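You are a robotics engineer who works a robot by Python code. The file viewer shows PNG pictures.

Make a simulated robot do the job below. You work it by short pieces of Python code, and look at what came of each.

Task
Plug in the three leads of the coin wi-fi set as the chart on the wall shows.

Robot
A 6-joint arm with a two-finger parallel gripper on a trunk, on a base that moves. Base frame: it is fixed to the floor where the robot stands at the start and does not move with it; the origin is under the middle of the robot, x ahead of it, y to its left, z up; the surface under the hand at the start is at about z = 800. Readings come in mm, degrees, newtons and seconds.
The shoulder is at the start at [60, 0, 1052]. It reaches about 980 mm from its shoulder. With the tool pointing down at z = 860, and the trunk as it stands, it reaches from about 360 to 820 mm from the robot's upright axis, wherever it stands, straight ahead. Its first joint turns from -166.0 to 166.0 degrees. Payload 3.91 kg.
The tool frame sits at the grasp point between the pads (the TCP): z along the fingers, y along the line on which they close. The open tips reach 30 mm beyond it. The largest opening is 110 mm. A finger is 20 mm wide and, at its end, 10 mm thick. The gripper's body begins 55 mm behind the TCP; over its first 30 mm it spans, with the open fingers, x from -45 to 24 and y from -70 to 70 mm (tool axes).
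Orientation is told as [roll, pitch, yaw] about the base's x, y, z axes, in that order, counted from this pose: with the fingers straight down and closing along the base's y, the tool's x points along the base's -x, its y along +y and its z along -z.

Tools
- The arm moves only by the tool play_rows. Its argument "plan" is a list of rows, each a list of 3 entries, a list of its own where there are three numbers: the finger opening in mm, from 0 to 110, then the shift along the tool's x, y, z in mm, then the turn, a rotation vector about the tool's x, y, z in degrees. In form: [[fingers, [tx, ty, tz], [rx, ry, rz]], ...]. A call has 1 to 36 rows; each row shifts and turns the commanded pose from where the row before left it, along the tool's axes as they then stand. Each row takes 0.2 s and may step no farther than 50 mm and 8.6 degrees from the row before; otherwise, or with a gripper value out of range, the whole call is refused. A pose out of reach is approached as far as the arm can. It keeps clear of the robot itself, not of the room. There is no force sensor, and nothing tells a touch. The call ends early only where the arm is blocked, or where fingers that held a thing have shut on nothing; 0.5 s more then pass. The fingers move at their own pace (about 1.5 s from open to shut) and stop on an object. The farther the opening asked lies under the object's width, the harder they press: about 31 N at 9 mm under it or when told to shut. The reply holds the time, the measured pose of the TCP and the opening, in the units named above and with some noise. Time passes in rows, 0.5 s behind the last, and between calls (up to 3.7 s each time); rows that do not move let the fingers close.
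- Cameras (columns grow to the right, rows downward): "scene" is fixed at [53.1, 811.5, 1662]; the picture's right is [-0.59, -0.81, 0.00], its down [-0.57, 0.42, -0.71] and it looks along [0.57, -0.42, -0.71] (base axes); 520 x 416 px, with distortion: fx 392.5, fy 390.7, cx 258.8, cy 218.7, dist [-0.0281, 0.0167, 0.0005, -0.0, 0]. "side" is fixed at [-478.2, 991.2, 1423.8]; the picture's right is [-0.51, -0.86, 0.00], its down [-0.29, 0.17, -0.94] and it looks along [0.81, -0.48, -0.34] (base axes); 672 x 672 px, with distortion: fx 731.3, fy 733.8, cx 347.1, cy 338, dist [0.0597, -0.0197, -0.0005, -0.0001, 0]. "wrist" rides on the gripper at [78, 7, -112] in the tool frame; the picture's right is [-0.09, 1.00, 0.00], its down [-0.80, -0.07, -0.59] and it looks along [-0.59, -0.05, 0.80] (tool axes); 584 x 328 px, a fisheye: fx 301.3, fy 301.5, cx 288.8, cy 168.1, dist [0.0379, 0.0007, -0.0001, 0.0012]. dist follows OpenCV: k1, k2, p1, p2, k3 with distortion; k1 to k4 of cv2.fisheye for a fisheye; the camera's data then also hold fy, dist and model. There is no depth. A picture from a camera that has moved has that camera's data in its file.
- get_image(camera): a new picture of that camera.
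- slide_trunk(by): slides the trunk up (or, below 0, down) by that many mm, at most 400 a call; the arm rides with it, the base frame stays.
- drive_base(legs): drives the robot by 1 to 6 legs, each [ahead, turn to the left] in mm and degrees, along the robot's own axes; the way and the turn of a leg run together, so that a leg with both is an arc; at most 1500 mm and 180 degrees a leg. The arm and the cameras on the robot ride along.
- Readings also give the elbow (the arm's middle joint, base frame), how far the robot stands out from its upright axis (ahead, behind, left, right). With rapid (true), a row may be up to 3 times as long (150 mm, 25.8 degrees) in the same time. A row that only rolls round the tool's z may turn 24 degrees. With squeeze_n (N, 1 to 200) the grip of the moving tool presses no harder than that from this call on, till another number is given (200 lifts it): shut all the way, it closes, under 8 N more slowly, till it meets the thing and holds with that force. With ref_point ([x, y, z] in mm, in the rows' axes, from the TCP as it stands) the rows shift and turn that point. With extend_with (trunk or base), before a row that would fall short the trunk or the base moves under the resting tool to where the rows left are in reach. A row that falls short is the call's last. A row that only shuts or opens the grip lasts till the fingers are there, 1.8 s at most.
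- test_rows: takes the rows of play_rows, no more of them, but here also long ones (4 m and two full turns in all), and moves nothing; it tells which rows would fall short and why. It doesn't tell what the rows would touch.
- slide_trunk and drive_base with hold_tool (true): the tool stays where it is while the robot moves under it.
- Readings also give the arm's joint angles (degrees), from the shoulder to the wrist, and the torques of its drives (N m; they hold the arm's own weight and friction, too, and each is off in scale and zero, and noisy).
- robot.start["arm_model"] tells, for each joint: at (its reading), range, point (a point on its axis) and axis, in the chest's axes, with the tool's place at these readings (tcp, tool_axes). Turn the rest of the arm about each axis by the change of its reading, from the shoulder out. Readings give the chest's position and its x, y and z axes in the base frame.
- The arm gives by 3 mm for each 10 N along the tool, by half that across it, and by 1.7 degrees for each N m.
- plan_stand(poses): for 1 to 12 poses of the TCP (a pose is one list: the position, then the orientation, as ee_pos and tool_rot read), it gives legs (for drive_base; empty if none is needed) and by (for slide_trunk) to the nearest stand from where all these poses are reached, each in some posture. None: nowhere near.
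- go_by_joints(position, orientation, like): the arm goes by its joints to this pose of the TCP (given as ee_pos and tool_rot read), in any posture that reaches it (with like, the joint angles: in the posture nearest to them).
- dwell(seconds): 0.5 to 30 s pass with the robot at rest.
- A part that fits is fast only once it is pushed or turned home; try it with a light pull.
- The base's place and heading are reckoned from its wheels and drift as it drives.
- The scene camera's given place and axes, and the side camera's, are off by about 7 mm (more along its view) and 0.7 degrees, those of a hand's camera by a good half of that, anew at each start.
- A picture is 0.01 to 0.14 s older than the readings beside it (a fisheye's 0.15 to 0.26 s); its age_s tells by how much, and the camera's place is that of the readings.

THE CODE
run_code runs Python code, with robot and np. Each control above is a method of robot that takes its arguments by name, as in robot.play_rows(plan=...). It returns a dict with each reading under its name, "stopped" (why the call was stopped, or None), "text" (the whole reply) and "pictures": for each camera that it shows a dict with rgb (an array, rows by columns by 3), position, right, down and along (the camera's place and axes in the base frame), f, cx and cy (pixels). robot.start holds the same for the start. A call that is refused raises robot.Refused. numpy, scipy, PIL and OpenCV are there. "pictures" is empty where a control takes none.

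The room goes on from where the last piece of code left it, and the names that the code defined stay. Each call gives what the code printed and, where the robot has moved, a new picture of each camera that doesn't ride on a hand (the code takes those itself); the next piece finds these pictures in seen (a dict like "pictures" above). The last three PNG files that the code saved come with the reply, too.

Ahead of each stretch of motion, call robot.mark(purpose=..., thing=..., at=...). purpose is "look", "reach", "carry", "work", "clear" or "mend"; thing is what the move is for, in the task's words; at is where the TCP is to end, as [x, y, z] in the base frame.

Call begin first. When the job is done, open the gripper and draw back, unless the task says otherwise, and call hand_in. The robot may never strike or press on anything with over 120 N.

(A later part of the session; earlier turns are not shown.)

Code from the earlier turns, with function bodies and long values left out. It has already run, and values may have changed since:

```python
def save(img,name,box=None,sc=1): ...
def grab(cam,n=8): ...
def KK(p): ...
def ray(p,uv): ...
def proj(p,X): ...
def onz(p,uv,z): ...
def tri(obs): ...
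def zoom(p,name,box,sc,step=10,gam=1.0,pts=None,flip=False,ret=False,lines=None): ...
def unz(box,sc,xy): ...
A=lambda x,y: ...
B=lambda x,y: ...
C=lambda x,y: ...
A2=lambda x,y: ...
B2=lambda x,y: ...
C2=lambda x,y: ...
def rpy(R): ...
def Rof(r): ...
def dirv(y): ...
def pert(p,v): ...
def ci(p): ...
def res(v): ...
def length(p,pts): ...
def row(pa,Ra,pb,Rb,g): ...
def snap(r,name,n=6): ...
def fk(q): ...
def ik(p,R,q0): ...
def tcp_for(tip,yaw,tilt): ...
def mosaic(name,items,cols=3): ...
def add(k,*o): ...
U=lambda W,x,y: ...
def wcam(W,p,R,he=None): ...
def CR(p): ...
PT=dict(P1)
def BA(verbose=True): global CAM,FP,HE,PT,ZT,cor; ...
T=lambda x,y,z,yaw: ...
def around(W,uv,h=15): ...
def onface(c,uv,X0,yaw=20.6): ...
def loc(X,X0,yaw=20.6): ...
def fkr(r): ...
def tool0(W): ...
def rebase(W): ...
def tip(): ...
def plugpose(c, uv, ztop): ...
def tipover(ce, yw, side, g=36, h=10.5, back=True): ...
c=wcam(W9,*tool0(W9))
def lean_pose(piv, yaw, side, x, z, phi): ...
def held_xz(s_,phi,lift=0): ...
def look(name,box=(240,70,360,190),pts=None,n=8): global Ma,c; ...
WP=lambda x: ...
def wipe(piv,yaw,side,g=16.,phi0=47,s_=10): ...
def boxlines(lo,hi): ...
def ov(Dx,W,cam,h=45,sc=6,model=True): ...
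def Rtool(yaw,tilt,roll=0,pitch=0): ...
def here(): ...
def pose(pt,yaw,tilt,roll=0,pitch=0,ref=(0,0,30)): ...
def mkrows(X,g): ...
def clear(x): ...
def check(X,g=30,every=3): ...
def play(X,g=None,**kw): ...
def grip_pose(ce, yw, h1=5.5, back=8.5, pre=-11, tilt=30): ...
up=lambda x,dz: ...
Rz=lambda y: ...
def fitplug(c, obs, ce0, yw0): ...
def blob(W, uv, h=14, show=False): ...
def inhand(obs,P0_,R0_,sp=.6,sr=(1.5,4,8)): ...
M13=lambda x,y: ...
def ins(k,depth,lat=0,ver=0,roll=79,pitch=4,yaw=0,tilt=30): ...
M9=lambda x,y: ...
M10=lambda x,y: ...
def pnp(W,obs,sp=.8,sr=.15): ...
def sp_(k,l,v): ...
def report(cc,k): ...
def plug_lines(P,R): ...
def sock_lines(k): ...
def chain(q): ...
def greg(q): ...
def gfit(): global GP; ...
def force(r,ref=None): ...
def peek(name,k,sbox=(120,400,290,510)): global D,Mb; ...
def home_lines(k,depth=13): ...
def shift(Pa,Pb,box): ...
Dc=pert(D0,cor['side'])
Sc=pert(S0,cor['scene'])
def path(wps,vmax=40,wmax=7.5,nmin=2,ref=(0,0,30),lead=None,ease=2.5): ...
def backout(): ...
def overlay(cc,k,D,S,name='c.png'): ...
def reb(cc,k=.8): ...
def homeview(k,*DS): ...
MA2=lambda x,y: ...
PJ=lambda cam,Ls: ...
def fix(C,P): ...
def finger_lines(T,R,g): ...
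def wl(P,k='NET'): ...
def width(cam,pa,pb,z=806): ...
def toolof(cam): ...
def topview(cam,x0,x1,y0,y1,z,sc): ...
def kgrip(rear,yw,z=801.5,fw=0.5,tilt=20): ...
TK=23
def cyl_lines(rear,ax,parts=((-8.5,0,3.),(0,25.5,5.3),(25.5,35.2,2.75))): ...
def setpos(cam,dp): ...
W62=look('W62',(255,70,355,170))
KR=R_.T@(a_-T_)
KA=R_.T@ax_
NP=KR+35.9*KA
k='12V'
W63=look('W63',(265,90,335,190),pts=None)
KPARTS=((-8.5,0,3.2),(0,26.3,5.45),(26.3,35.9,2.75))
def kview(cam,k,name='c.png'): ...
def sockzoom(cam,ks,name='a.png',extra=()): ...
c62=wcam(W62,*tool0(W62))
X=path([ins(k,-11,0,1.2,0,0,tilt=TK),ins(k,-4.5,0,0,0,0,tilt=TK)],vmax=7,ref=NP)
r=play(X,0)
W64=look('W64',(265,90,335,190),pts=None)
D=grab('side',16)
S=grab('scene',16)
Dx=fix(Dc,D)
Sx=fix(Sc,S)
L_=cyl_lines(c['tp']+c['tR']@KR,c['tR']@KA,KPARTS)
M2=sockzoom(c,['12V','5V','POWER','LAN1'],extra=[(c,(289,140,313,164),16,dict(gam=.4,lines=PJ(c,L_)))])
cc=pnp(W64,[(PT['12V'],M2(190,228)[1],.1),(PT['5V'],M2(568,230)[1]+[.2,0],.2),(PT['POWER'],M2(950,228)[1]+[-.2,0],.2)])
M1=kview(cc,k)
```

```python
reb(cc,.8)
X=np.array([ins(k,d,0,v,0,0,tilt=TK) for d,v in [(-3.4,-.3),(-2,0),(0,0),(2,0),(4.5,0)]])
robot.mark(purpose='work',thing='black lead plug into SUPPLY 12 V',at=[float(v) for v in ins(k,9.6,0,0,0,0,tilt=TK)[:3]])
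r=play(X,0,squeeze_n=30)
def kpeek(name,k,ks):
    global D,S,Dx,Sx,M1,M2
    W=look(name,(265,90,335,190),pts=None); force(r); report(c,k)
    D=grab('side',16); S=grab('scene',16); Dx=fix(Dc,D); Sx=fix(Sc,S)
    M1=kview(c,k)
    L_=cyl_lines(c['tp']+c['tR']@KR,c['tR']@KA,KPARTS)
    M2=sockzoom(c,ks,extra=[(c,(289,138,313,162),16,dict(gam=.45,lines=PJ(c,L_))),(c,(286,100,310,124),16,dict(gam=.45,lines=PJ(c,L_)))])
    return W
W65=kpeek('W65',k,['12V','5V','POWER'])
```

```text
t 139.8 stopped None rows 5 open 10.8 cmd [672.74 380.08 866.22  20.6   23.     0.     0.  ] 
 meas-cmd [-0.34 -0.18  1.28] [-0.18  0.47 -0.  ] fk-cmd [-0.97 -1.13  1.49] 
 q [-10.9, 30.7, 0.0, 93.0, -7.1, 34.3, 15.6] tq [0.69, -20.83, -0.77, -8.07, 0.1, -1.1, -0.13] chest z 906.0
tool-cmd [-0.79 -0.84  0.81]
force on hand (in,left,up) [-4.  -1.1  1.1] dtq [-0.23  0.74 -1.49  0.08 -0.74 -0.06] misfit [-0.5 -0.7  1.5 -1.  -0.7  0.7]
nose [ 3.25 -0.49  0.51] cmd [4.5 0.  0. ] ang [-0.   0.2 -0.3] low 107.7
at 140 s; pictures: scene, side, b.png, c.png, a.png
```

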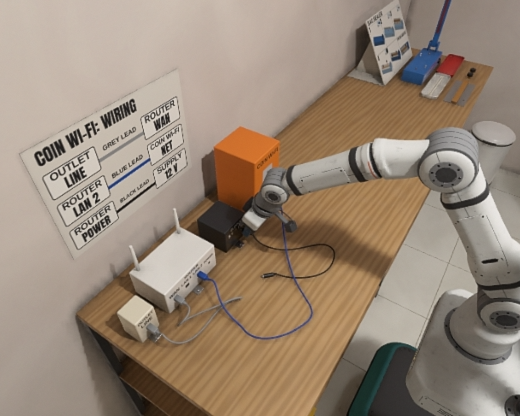

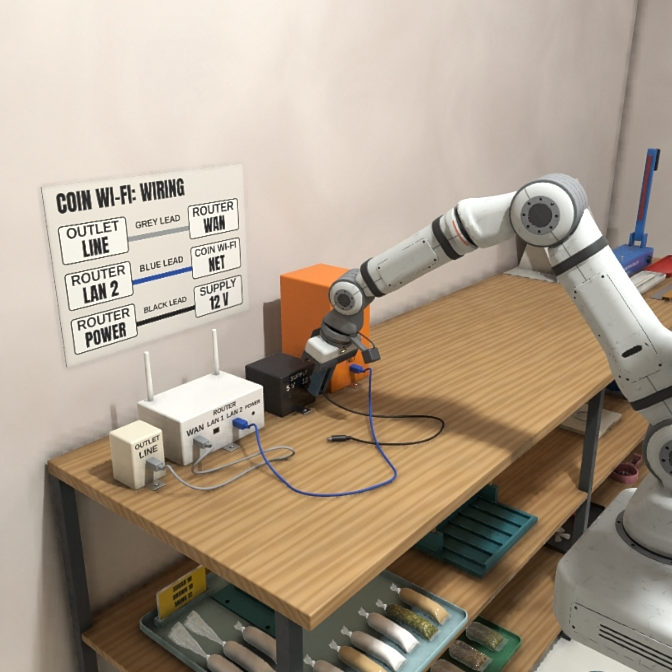

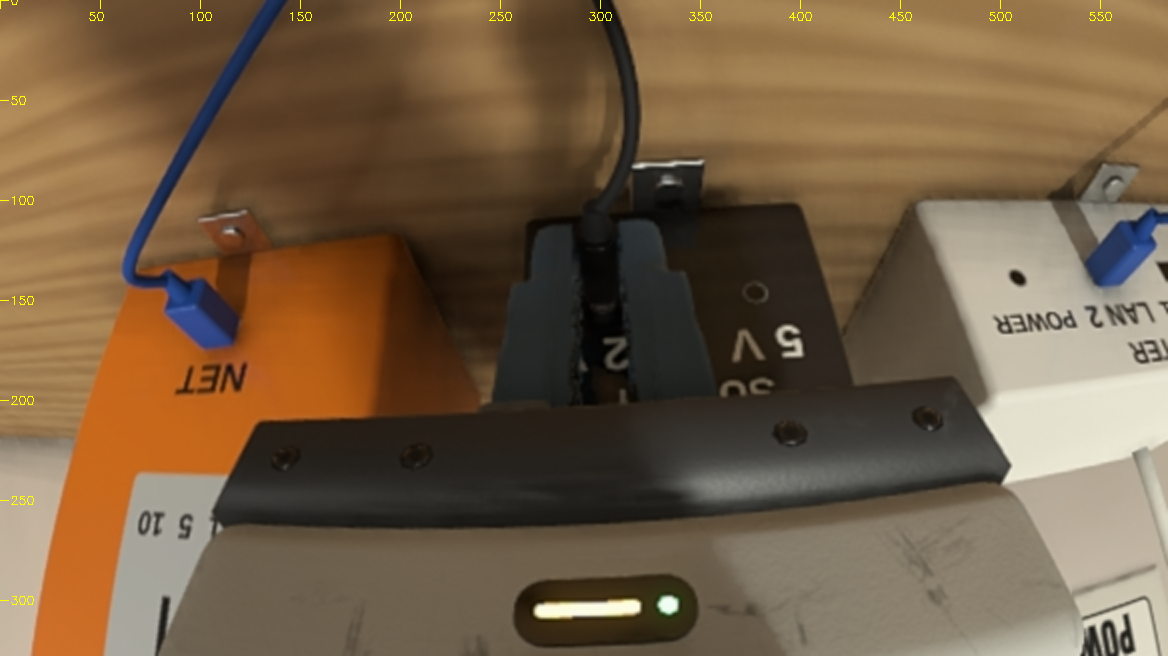

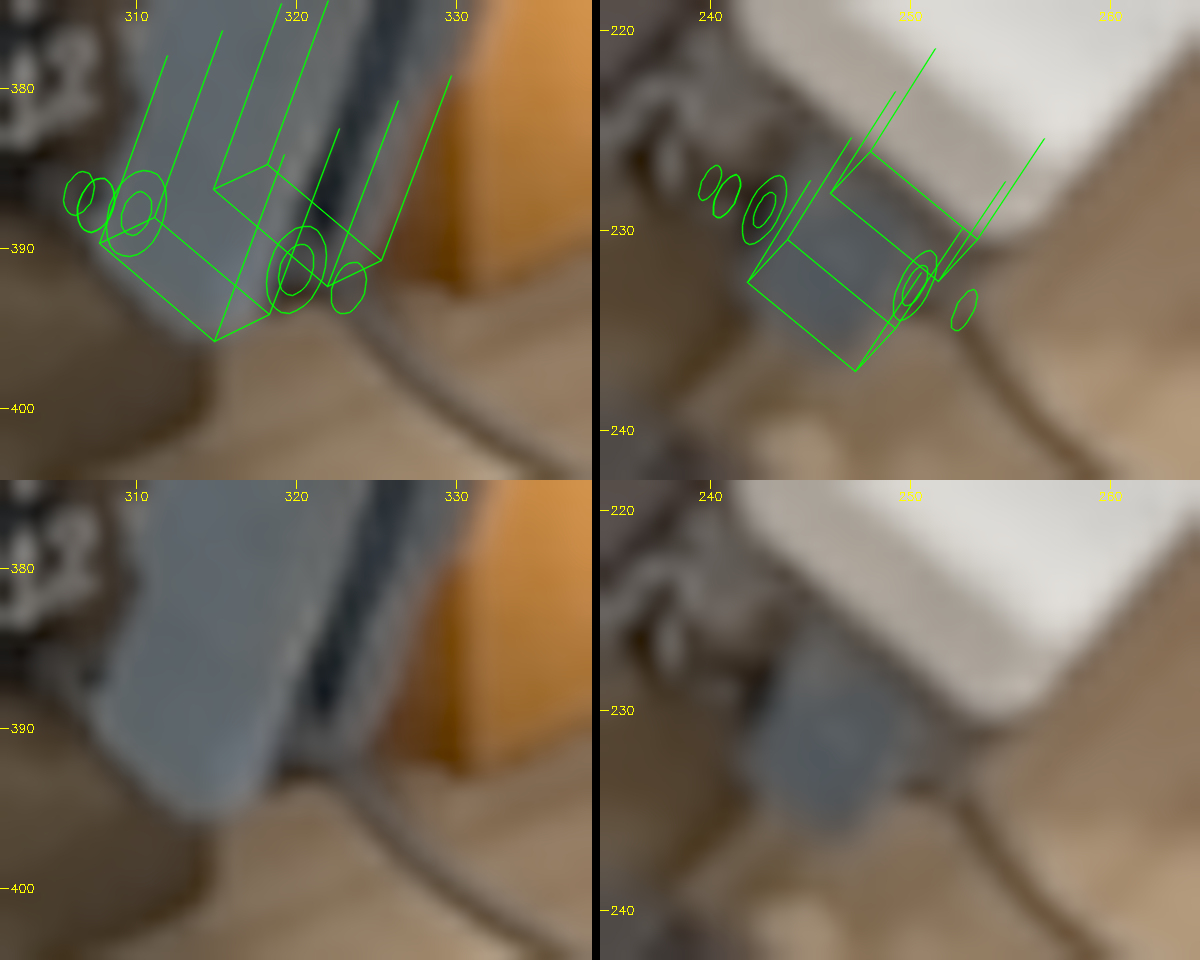

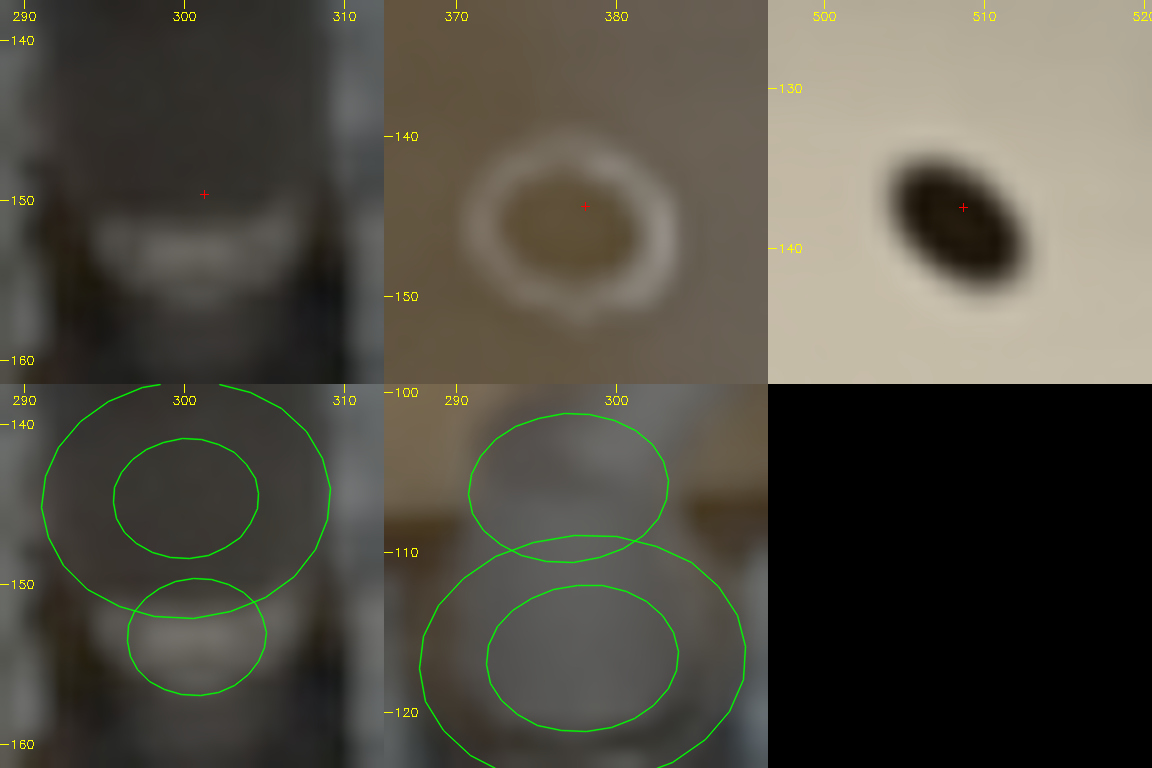

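```python
X=np.array([ins(k,d,-.2,v,0,0,tilt=TK+t_) for d,v,t_ in [(6.5,.1,.1),(8.5,.1,.2),(10.5,.1,.3),(12.5,.1,.4),(14,.1,.5)]])
r=play(X,0)
W66=kpeek('W66',k,['12V','5V','POWER']); A66=(D,S)
```

```text
t 141.0 stopped None rows 5 open 10.8 cmd [681.48 383.16 865.99  20.6   23.5    0.     0.  ] 
 meas-cmd [-2.68 -0.46  0.21] [-0.56  0.96  0.02] fk-cmd [-3.9  -2.35 -0.15] 
 q [-10.8, 31.6, 0.0, 91.5, -7.0, 35.1, 15.3] tq [3.0, -23.05, -0.43, -11.05, -0.35, -2.34, -0.11] chest z 904.7
tool-cmd [-3.87 -1.15  0.01]
force on hand (in,left,up) [-9.5  1.3 -1.1] dtq [ 2.08 -1.15 -4.43 -0.37 -1.98 -0.04] misfit [-1.  -0.7  1.6 -1.7 -0.7  1.4]
nose [ 9.45  0.04 -0.63] cmd [14.  -0.2  0.1] ang [-0.2  0.4 -0.3] low 106.6
at 141 s; pictures: scene, side, b.png, c.png, a.png
```

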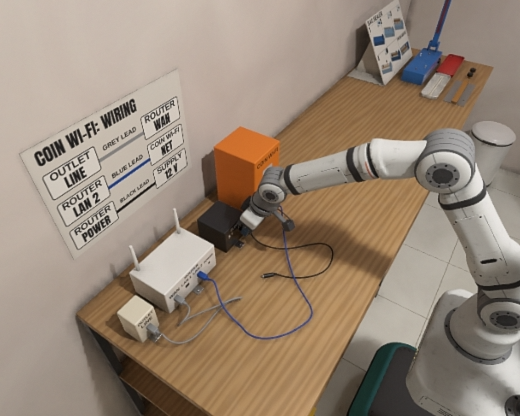

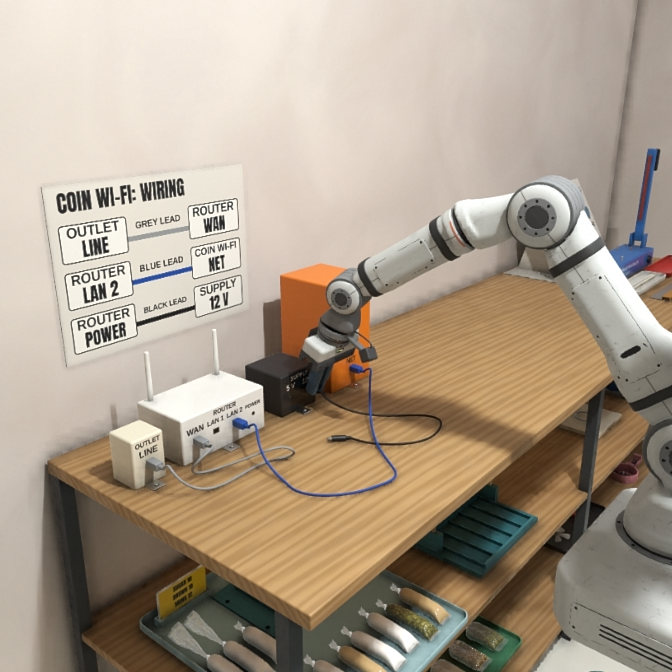

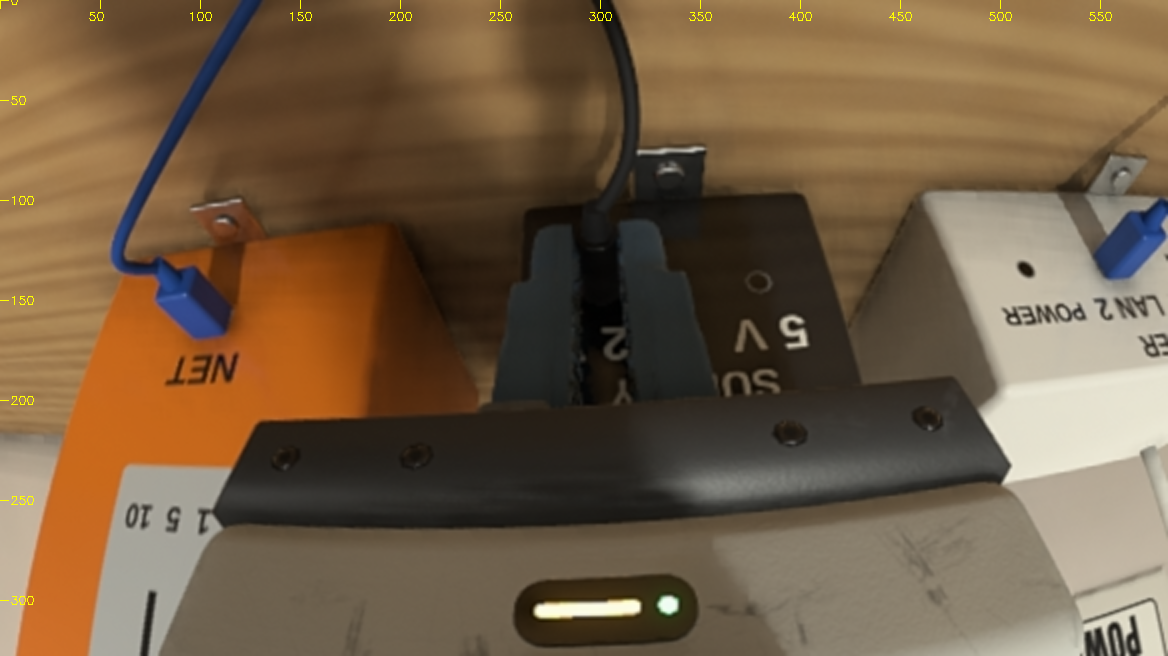

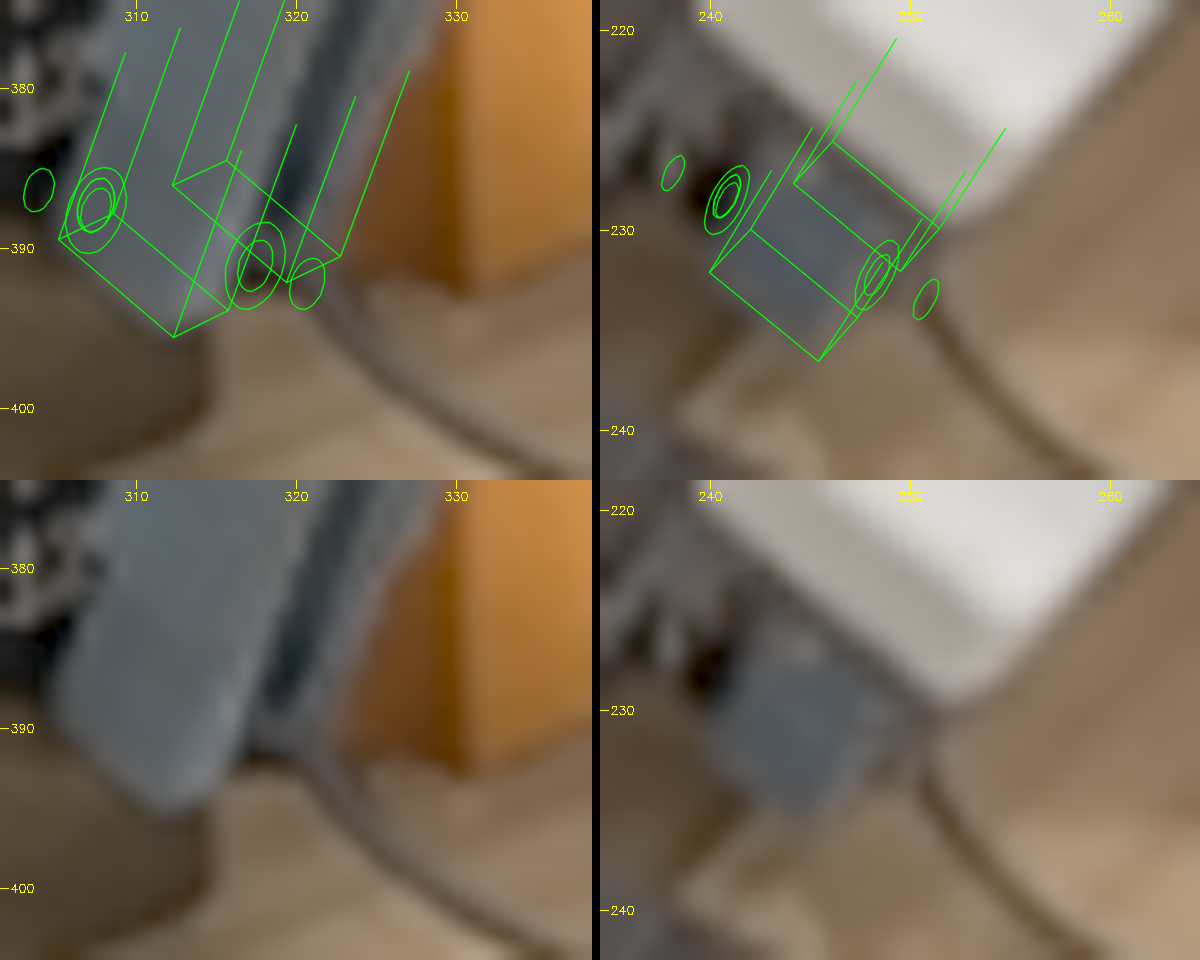

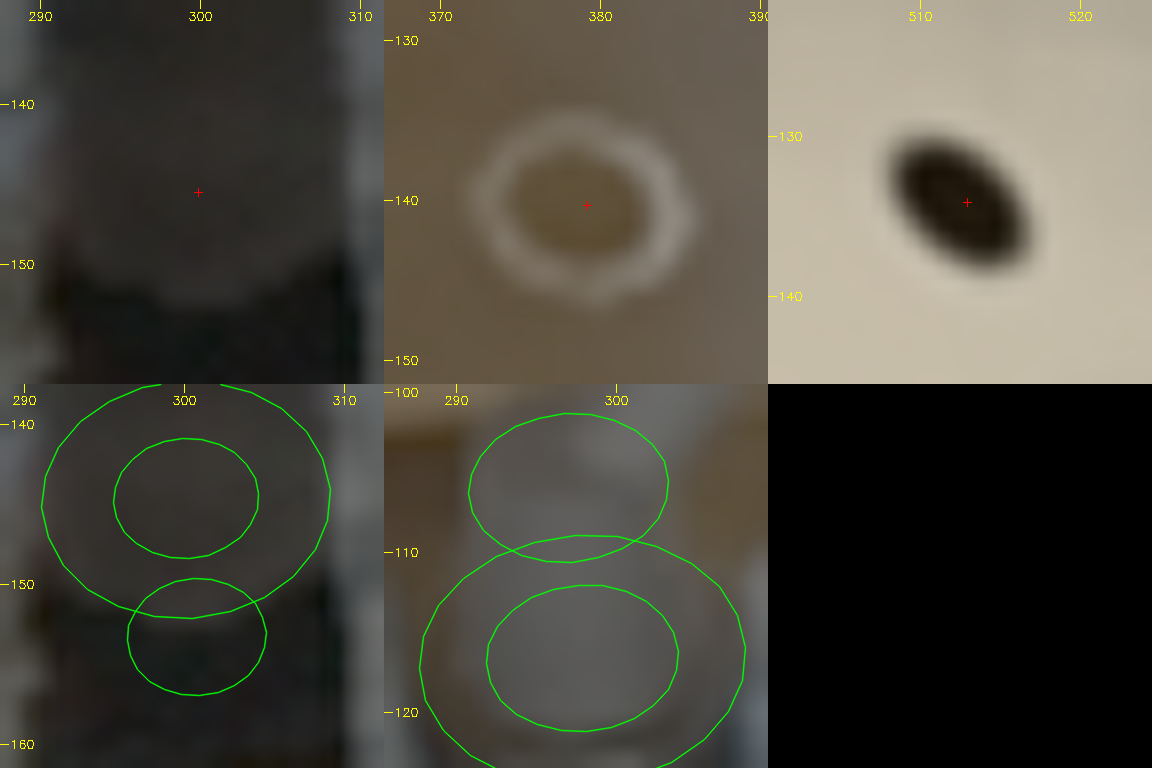

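```python
X=np.array([ins(k,d,-.1,v,0,0,tilt=TK+t_) for d,v,t_ in [(15.5,0,.7),(17,0,.9),(18.5,0,1.1)]])
print([clear(x) for x in X])
r=play(X,0)
W67=kpeek('W67',k,['12V','5V','POWER']); A67=(D,S)
print(shift(W66,W67,(366,128,392,152)),shift(W66,W67,(288,96,310,128)),shift(A66[0],A67[0],(304,380,324,397)))
```

```text
[(np.float64(105.6), 187, 6), (np.float64(105.3), 186, 5), (np.float64(105.0), 186, 4)]
t 141.8 stopped None rows 3 open 10.8 cmd [685.39 384.73 865.48  20.6   24.1    0.     0.  ] 
 meas-cmd [-5.79 -2.43 -0.08] [-0.63  1.69 -0.1 ] fk-cmd [-6.81 -1.25  0.5 ] 
 q [-10.8, 31.9, 0.0, 91.0, -6.9, 35.4, 15.4] tq [1.81, -22.37, -0.34, -14.46, -0.38, -4.78, -0.11] chest z 905.1
tool-cmd [-6.65 -2.2   0.61]
force on hand (in,left,up) [-21.3  -2.    1.4] dtq [ 0.89 -0.36 -7.83 -0.4  -4.42 -0.04] misfit [-0.3 -0.4  0.8 -0.7 -0.3 -0.3]
nose [10.64  0.1  -0.61] cmd [18.5 -0.1  0. ] ang [-0.1  0.5 -0.4] low 106.9
[ 0.97  0.6  -2.  ] [ 0.95 -0.2  -0.3 ] [ 0.97 -0.3  -0.1 ]
at 142 s; pictures: scene, side, b.png, c.png, a.png
```

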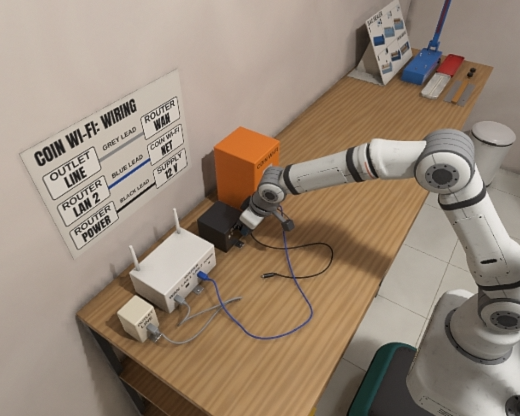

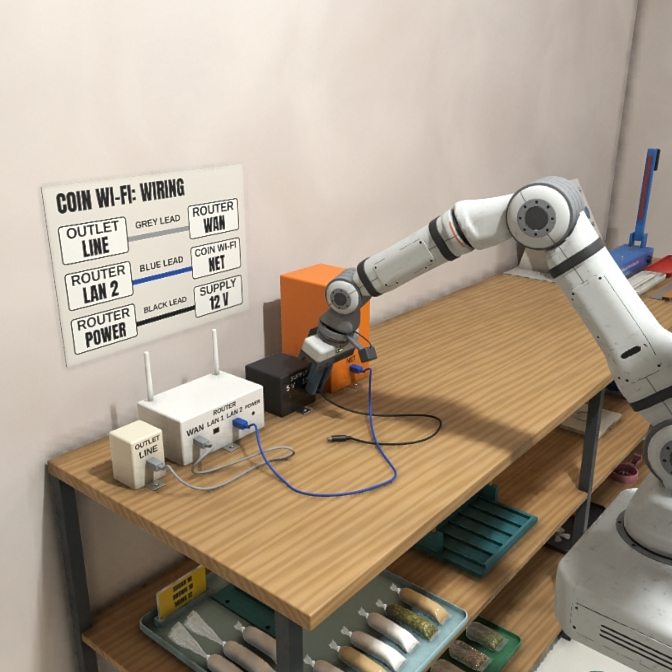

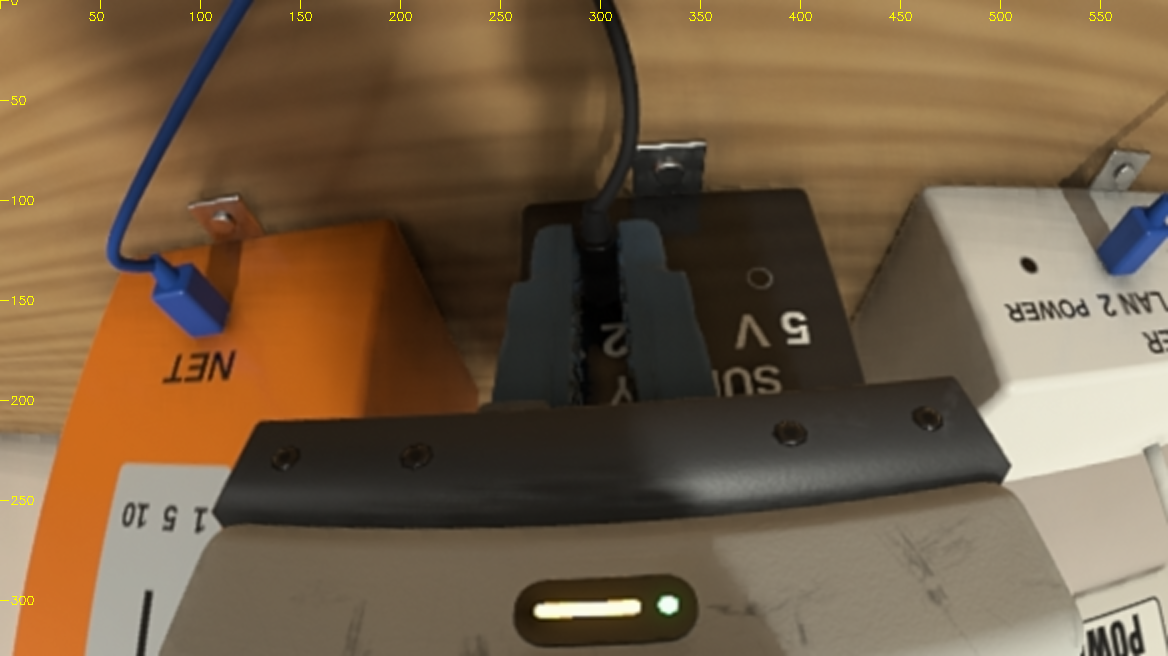

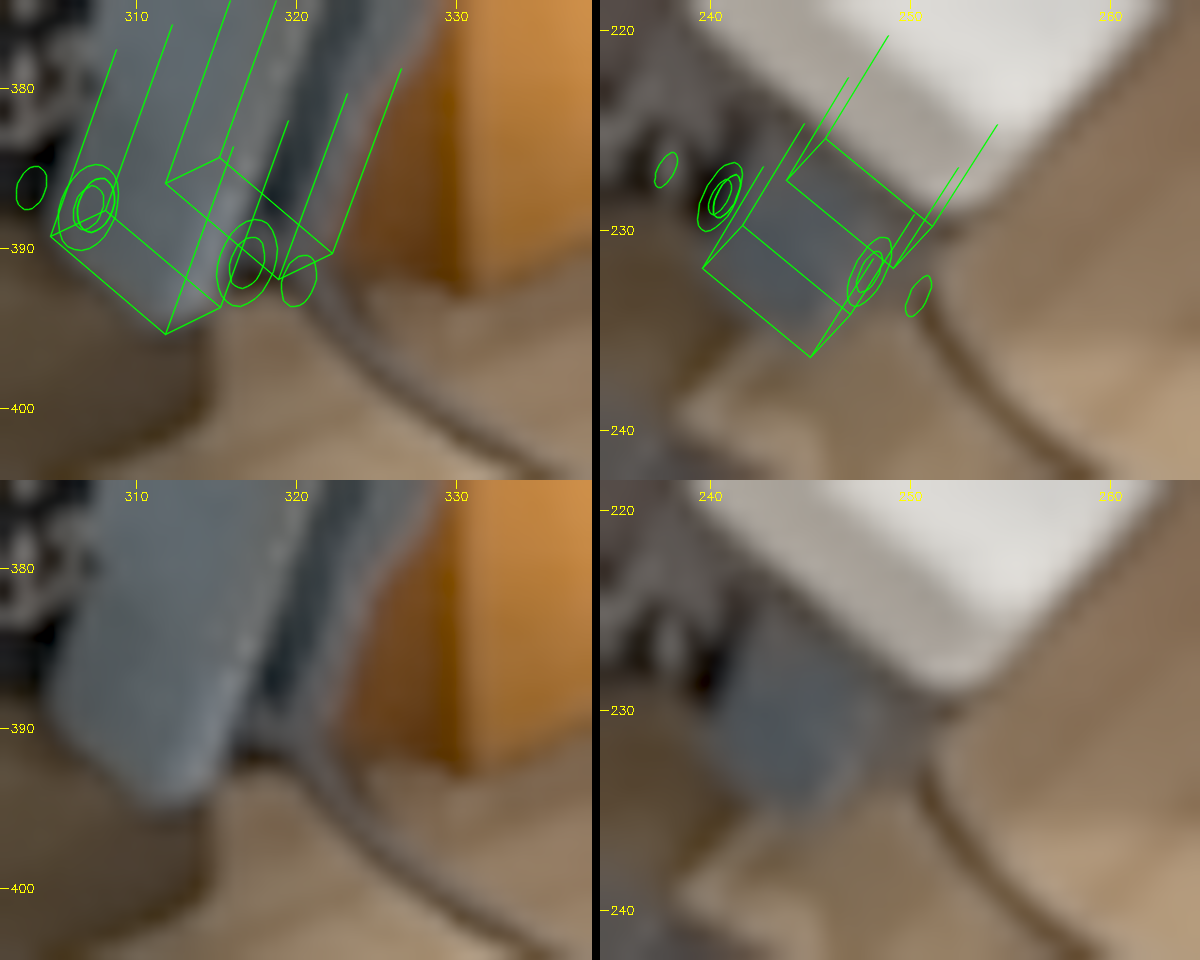

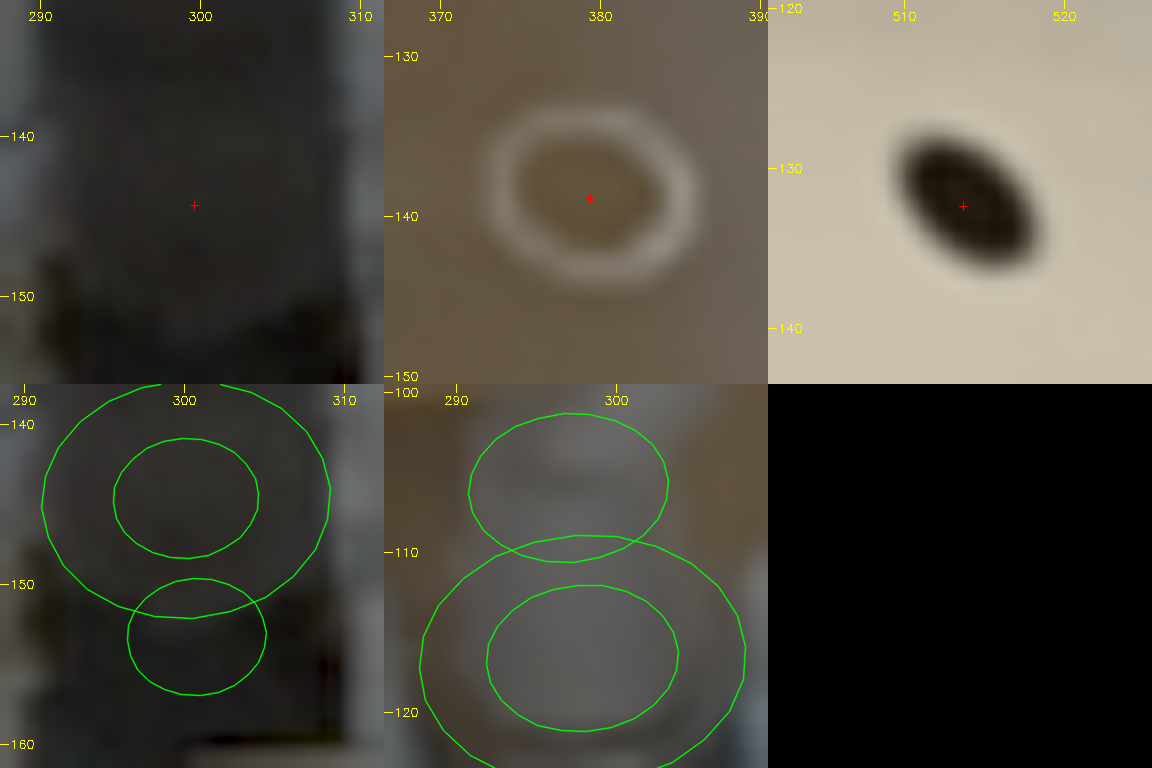

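```python
X=np.array([ins(k,d,-.1,v,0,0,tilt=TK+t_) for d,v,t_ in [(14.5,-.1,.7),(11.2,-.2,.4),(10,-.3,.3),(8.9,-.3,.2)]])
r=play(X,0)
W68=kpeek('W68',k,['12V','5V','POWER']); A68=(D,S)
print(shift(W67,W68,(366,128,392,152)),shift(W67,W68,(288,96,310,128)),shift(A67[0],A68[0],(304,380,324,397)))
```

```text
t 142.7 stopped None rows 4 open 10.8 cmd [676.8  381.5  865.79  20.6   23.2    0.     0.  ] 
 meas-cmd [ 2.5   0.7  -0.69] [-0.02  0.31 -0.16] fk-cmd [1.03 1.31 1.65] 
 q [-10.9, 31.4, 0.0, 91.9, -7.4, 34.5, 16.0] tq [-0.51, -22.14, -0.19, -6.75, 0.22, -0.39, -0.07] chest z 906.0
tool-cmd [1.62 0.8  0.23]
force on hand (in,left,up) [ 0.8 -1.9 -0.6] dtq [-1.43 -0.31 -0.13  0.2  -0.02 -0.  ] misfit [ 0.3 -0.1  0.2  0.4 -0.1 -0.9]
nose [10.54 -0.02 -0.29] cmd [ 8.9 -0.1 -0.3] ang [ 0.  -0.1 -0.5] low 106.5
[ 0.99 -0.1  -0.2 ] [ 0.98  0.1  -0.1 ] [0.99 0.   0.1 ]
at 143 s; pictures: scene, side, b.png, c.png, a.png
```

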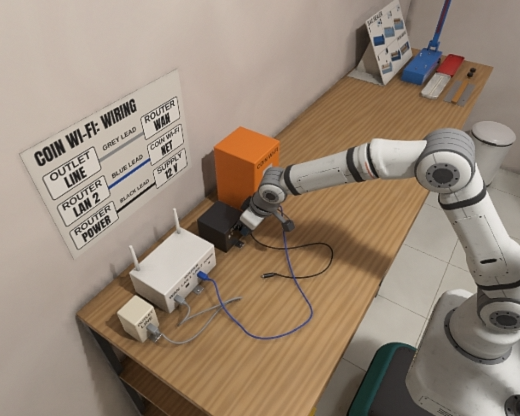

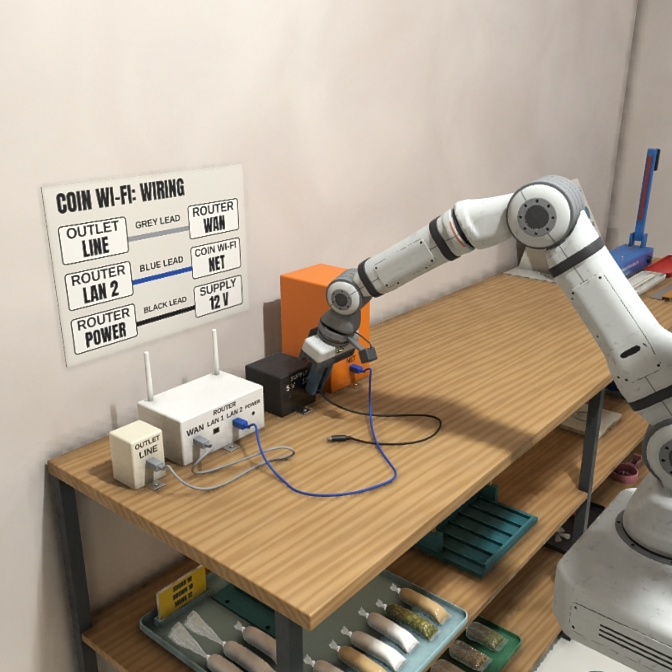

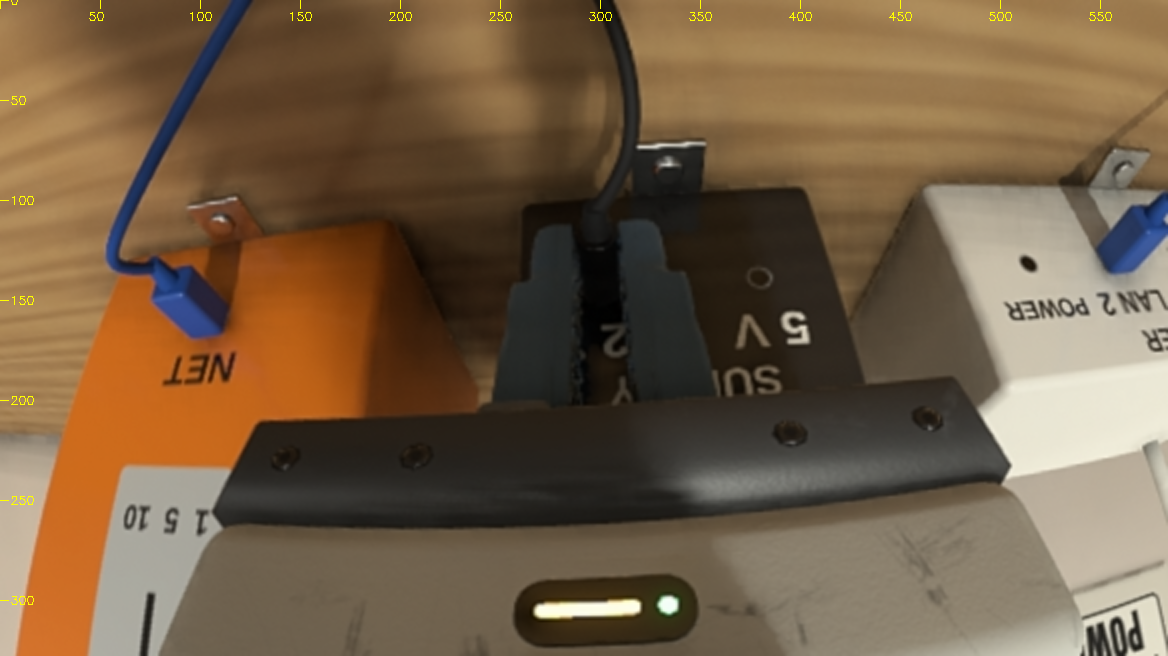

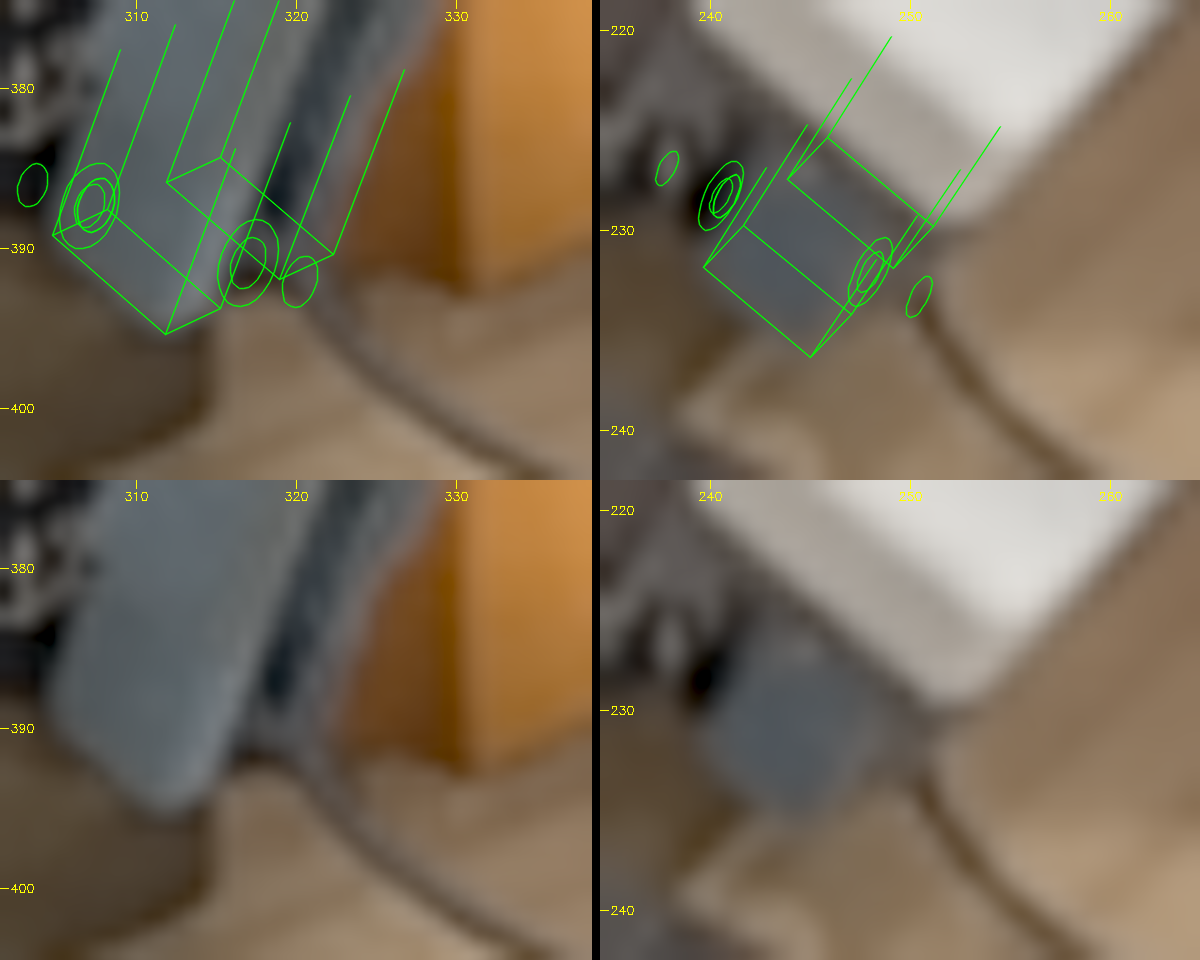

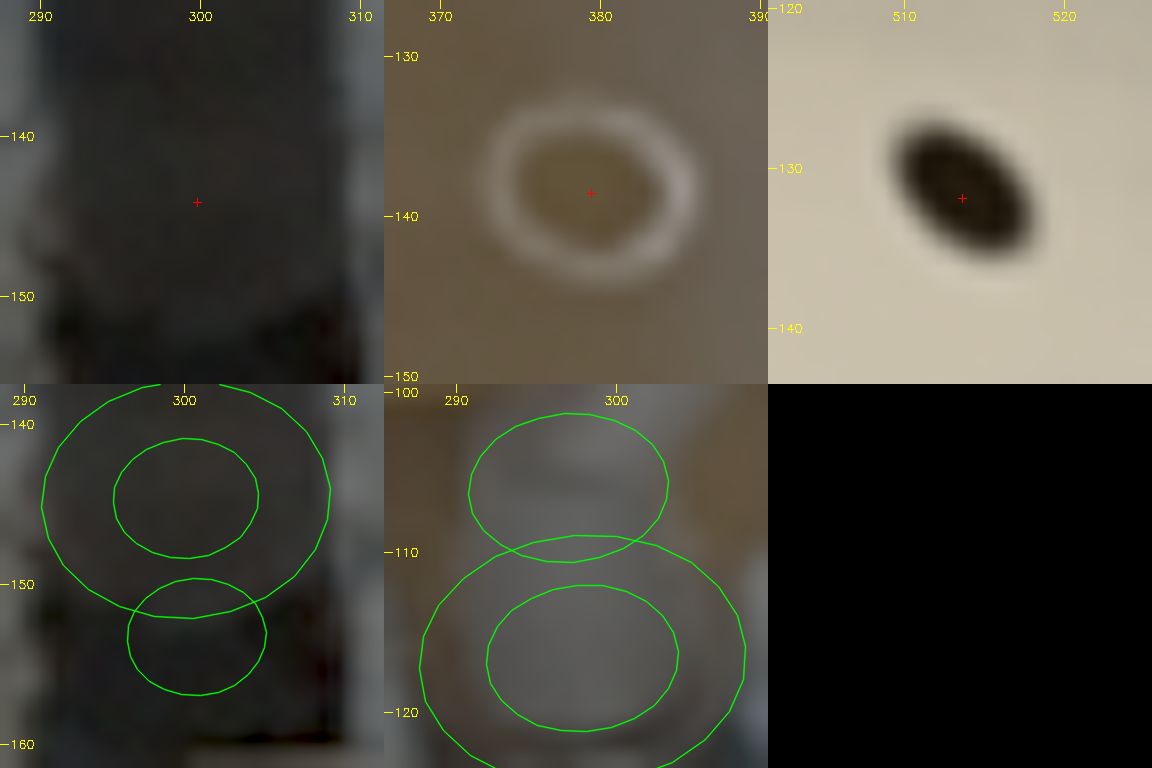

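```python
r=play(np.array([ins(k,7.8,-.2,-.3,0,0,tilt=TK+.1)]),0)
W69=look('W69',(265,90,335,190),pts=None); force(r); report(c,k)
D=grab('side',16); S=grab('scene',16); Dx=fix(Dc,D); Sx=fix(Sc,S); A69=(D,S)
print(shift(W67,W69,(366,128,392,152)),shift(W67,W69,(288,96,310,128)),shift(A67[0],A69[0],(304,380,324,397)))
M1=mosaic('c.png',[(Dx,(320,423,380,453),20,dict(gam=.7)),(Sx,(254,261,302,289),25,dict(gam=.7))],1)
M2=mosaic('b.png',[(Sx,(160,190,380,350),5,{})],1)
```

```text
t 143.1 stopped None rows 1 open 10.8 cmd [675.85 381.04 865.86  20.6   23.1    0.     0.  ] 
 meas-cmd [ 3.35  1.06 -0.86] [ 0.12 -0.06 -0.16] fk-cmd [1.83 1.69 1.82] 
 q [-10.9, 31.2, 0.0, 92.3, -7.5, 33.9, 16.1] tq [0.85, -21.98, -0.36, -4.78, 0.24, 0.56, -0.05] chest z 906.0
tool-cmd [2.4  1.09 0.55]
force on hand (in,left,up) [ 4.8  0.4 -0.5] dtq [-0.07 -0.22  1.83  0.22  0.93  0.02] misfit [-0.8  0.5 -0.8 -1.6  0.5 -0.1]
nose [10.46 -0.1   0.3 ] cmd [ 7.8 -0.2 -0.3] ang [ 0.  -0.4 -0.5] low 106.6
[ 0.99  0.   -0.1 ] [ 0.99  0.   -0.1 ] [0.98 0.1  0.1 ]
at 143 s; pictures: scene, side, a.png, c.png, b.png
```

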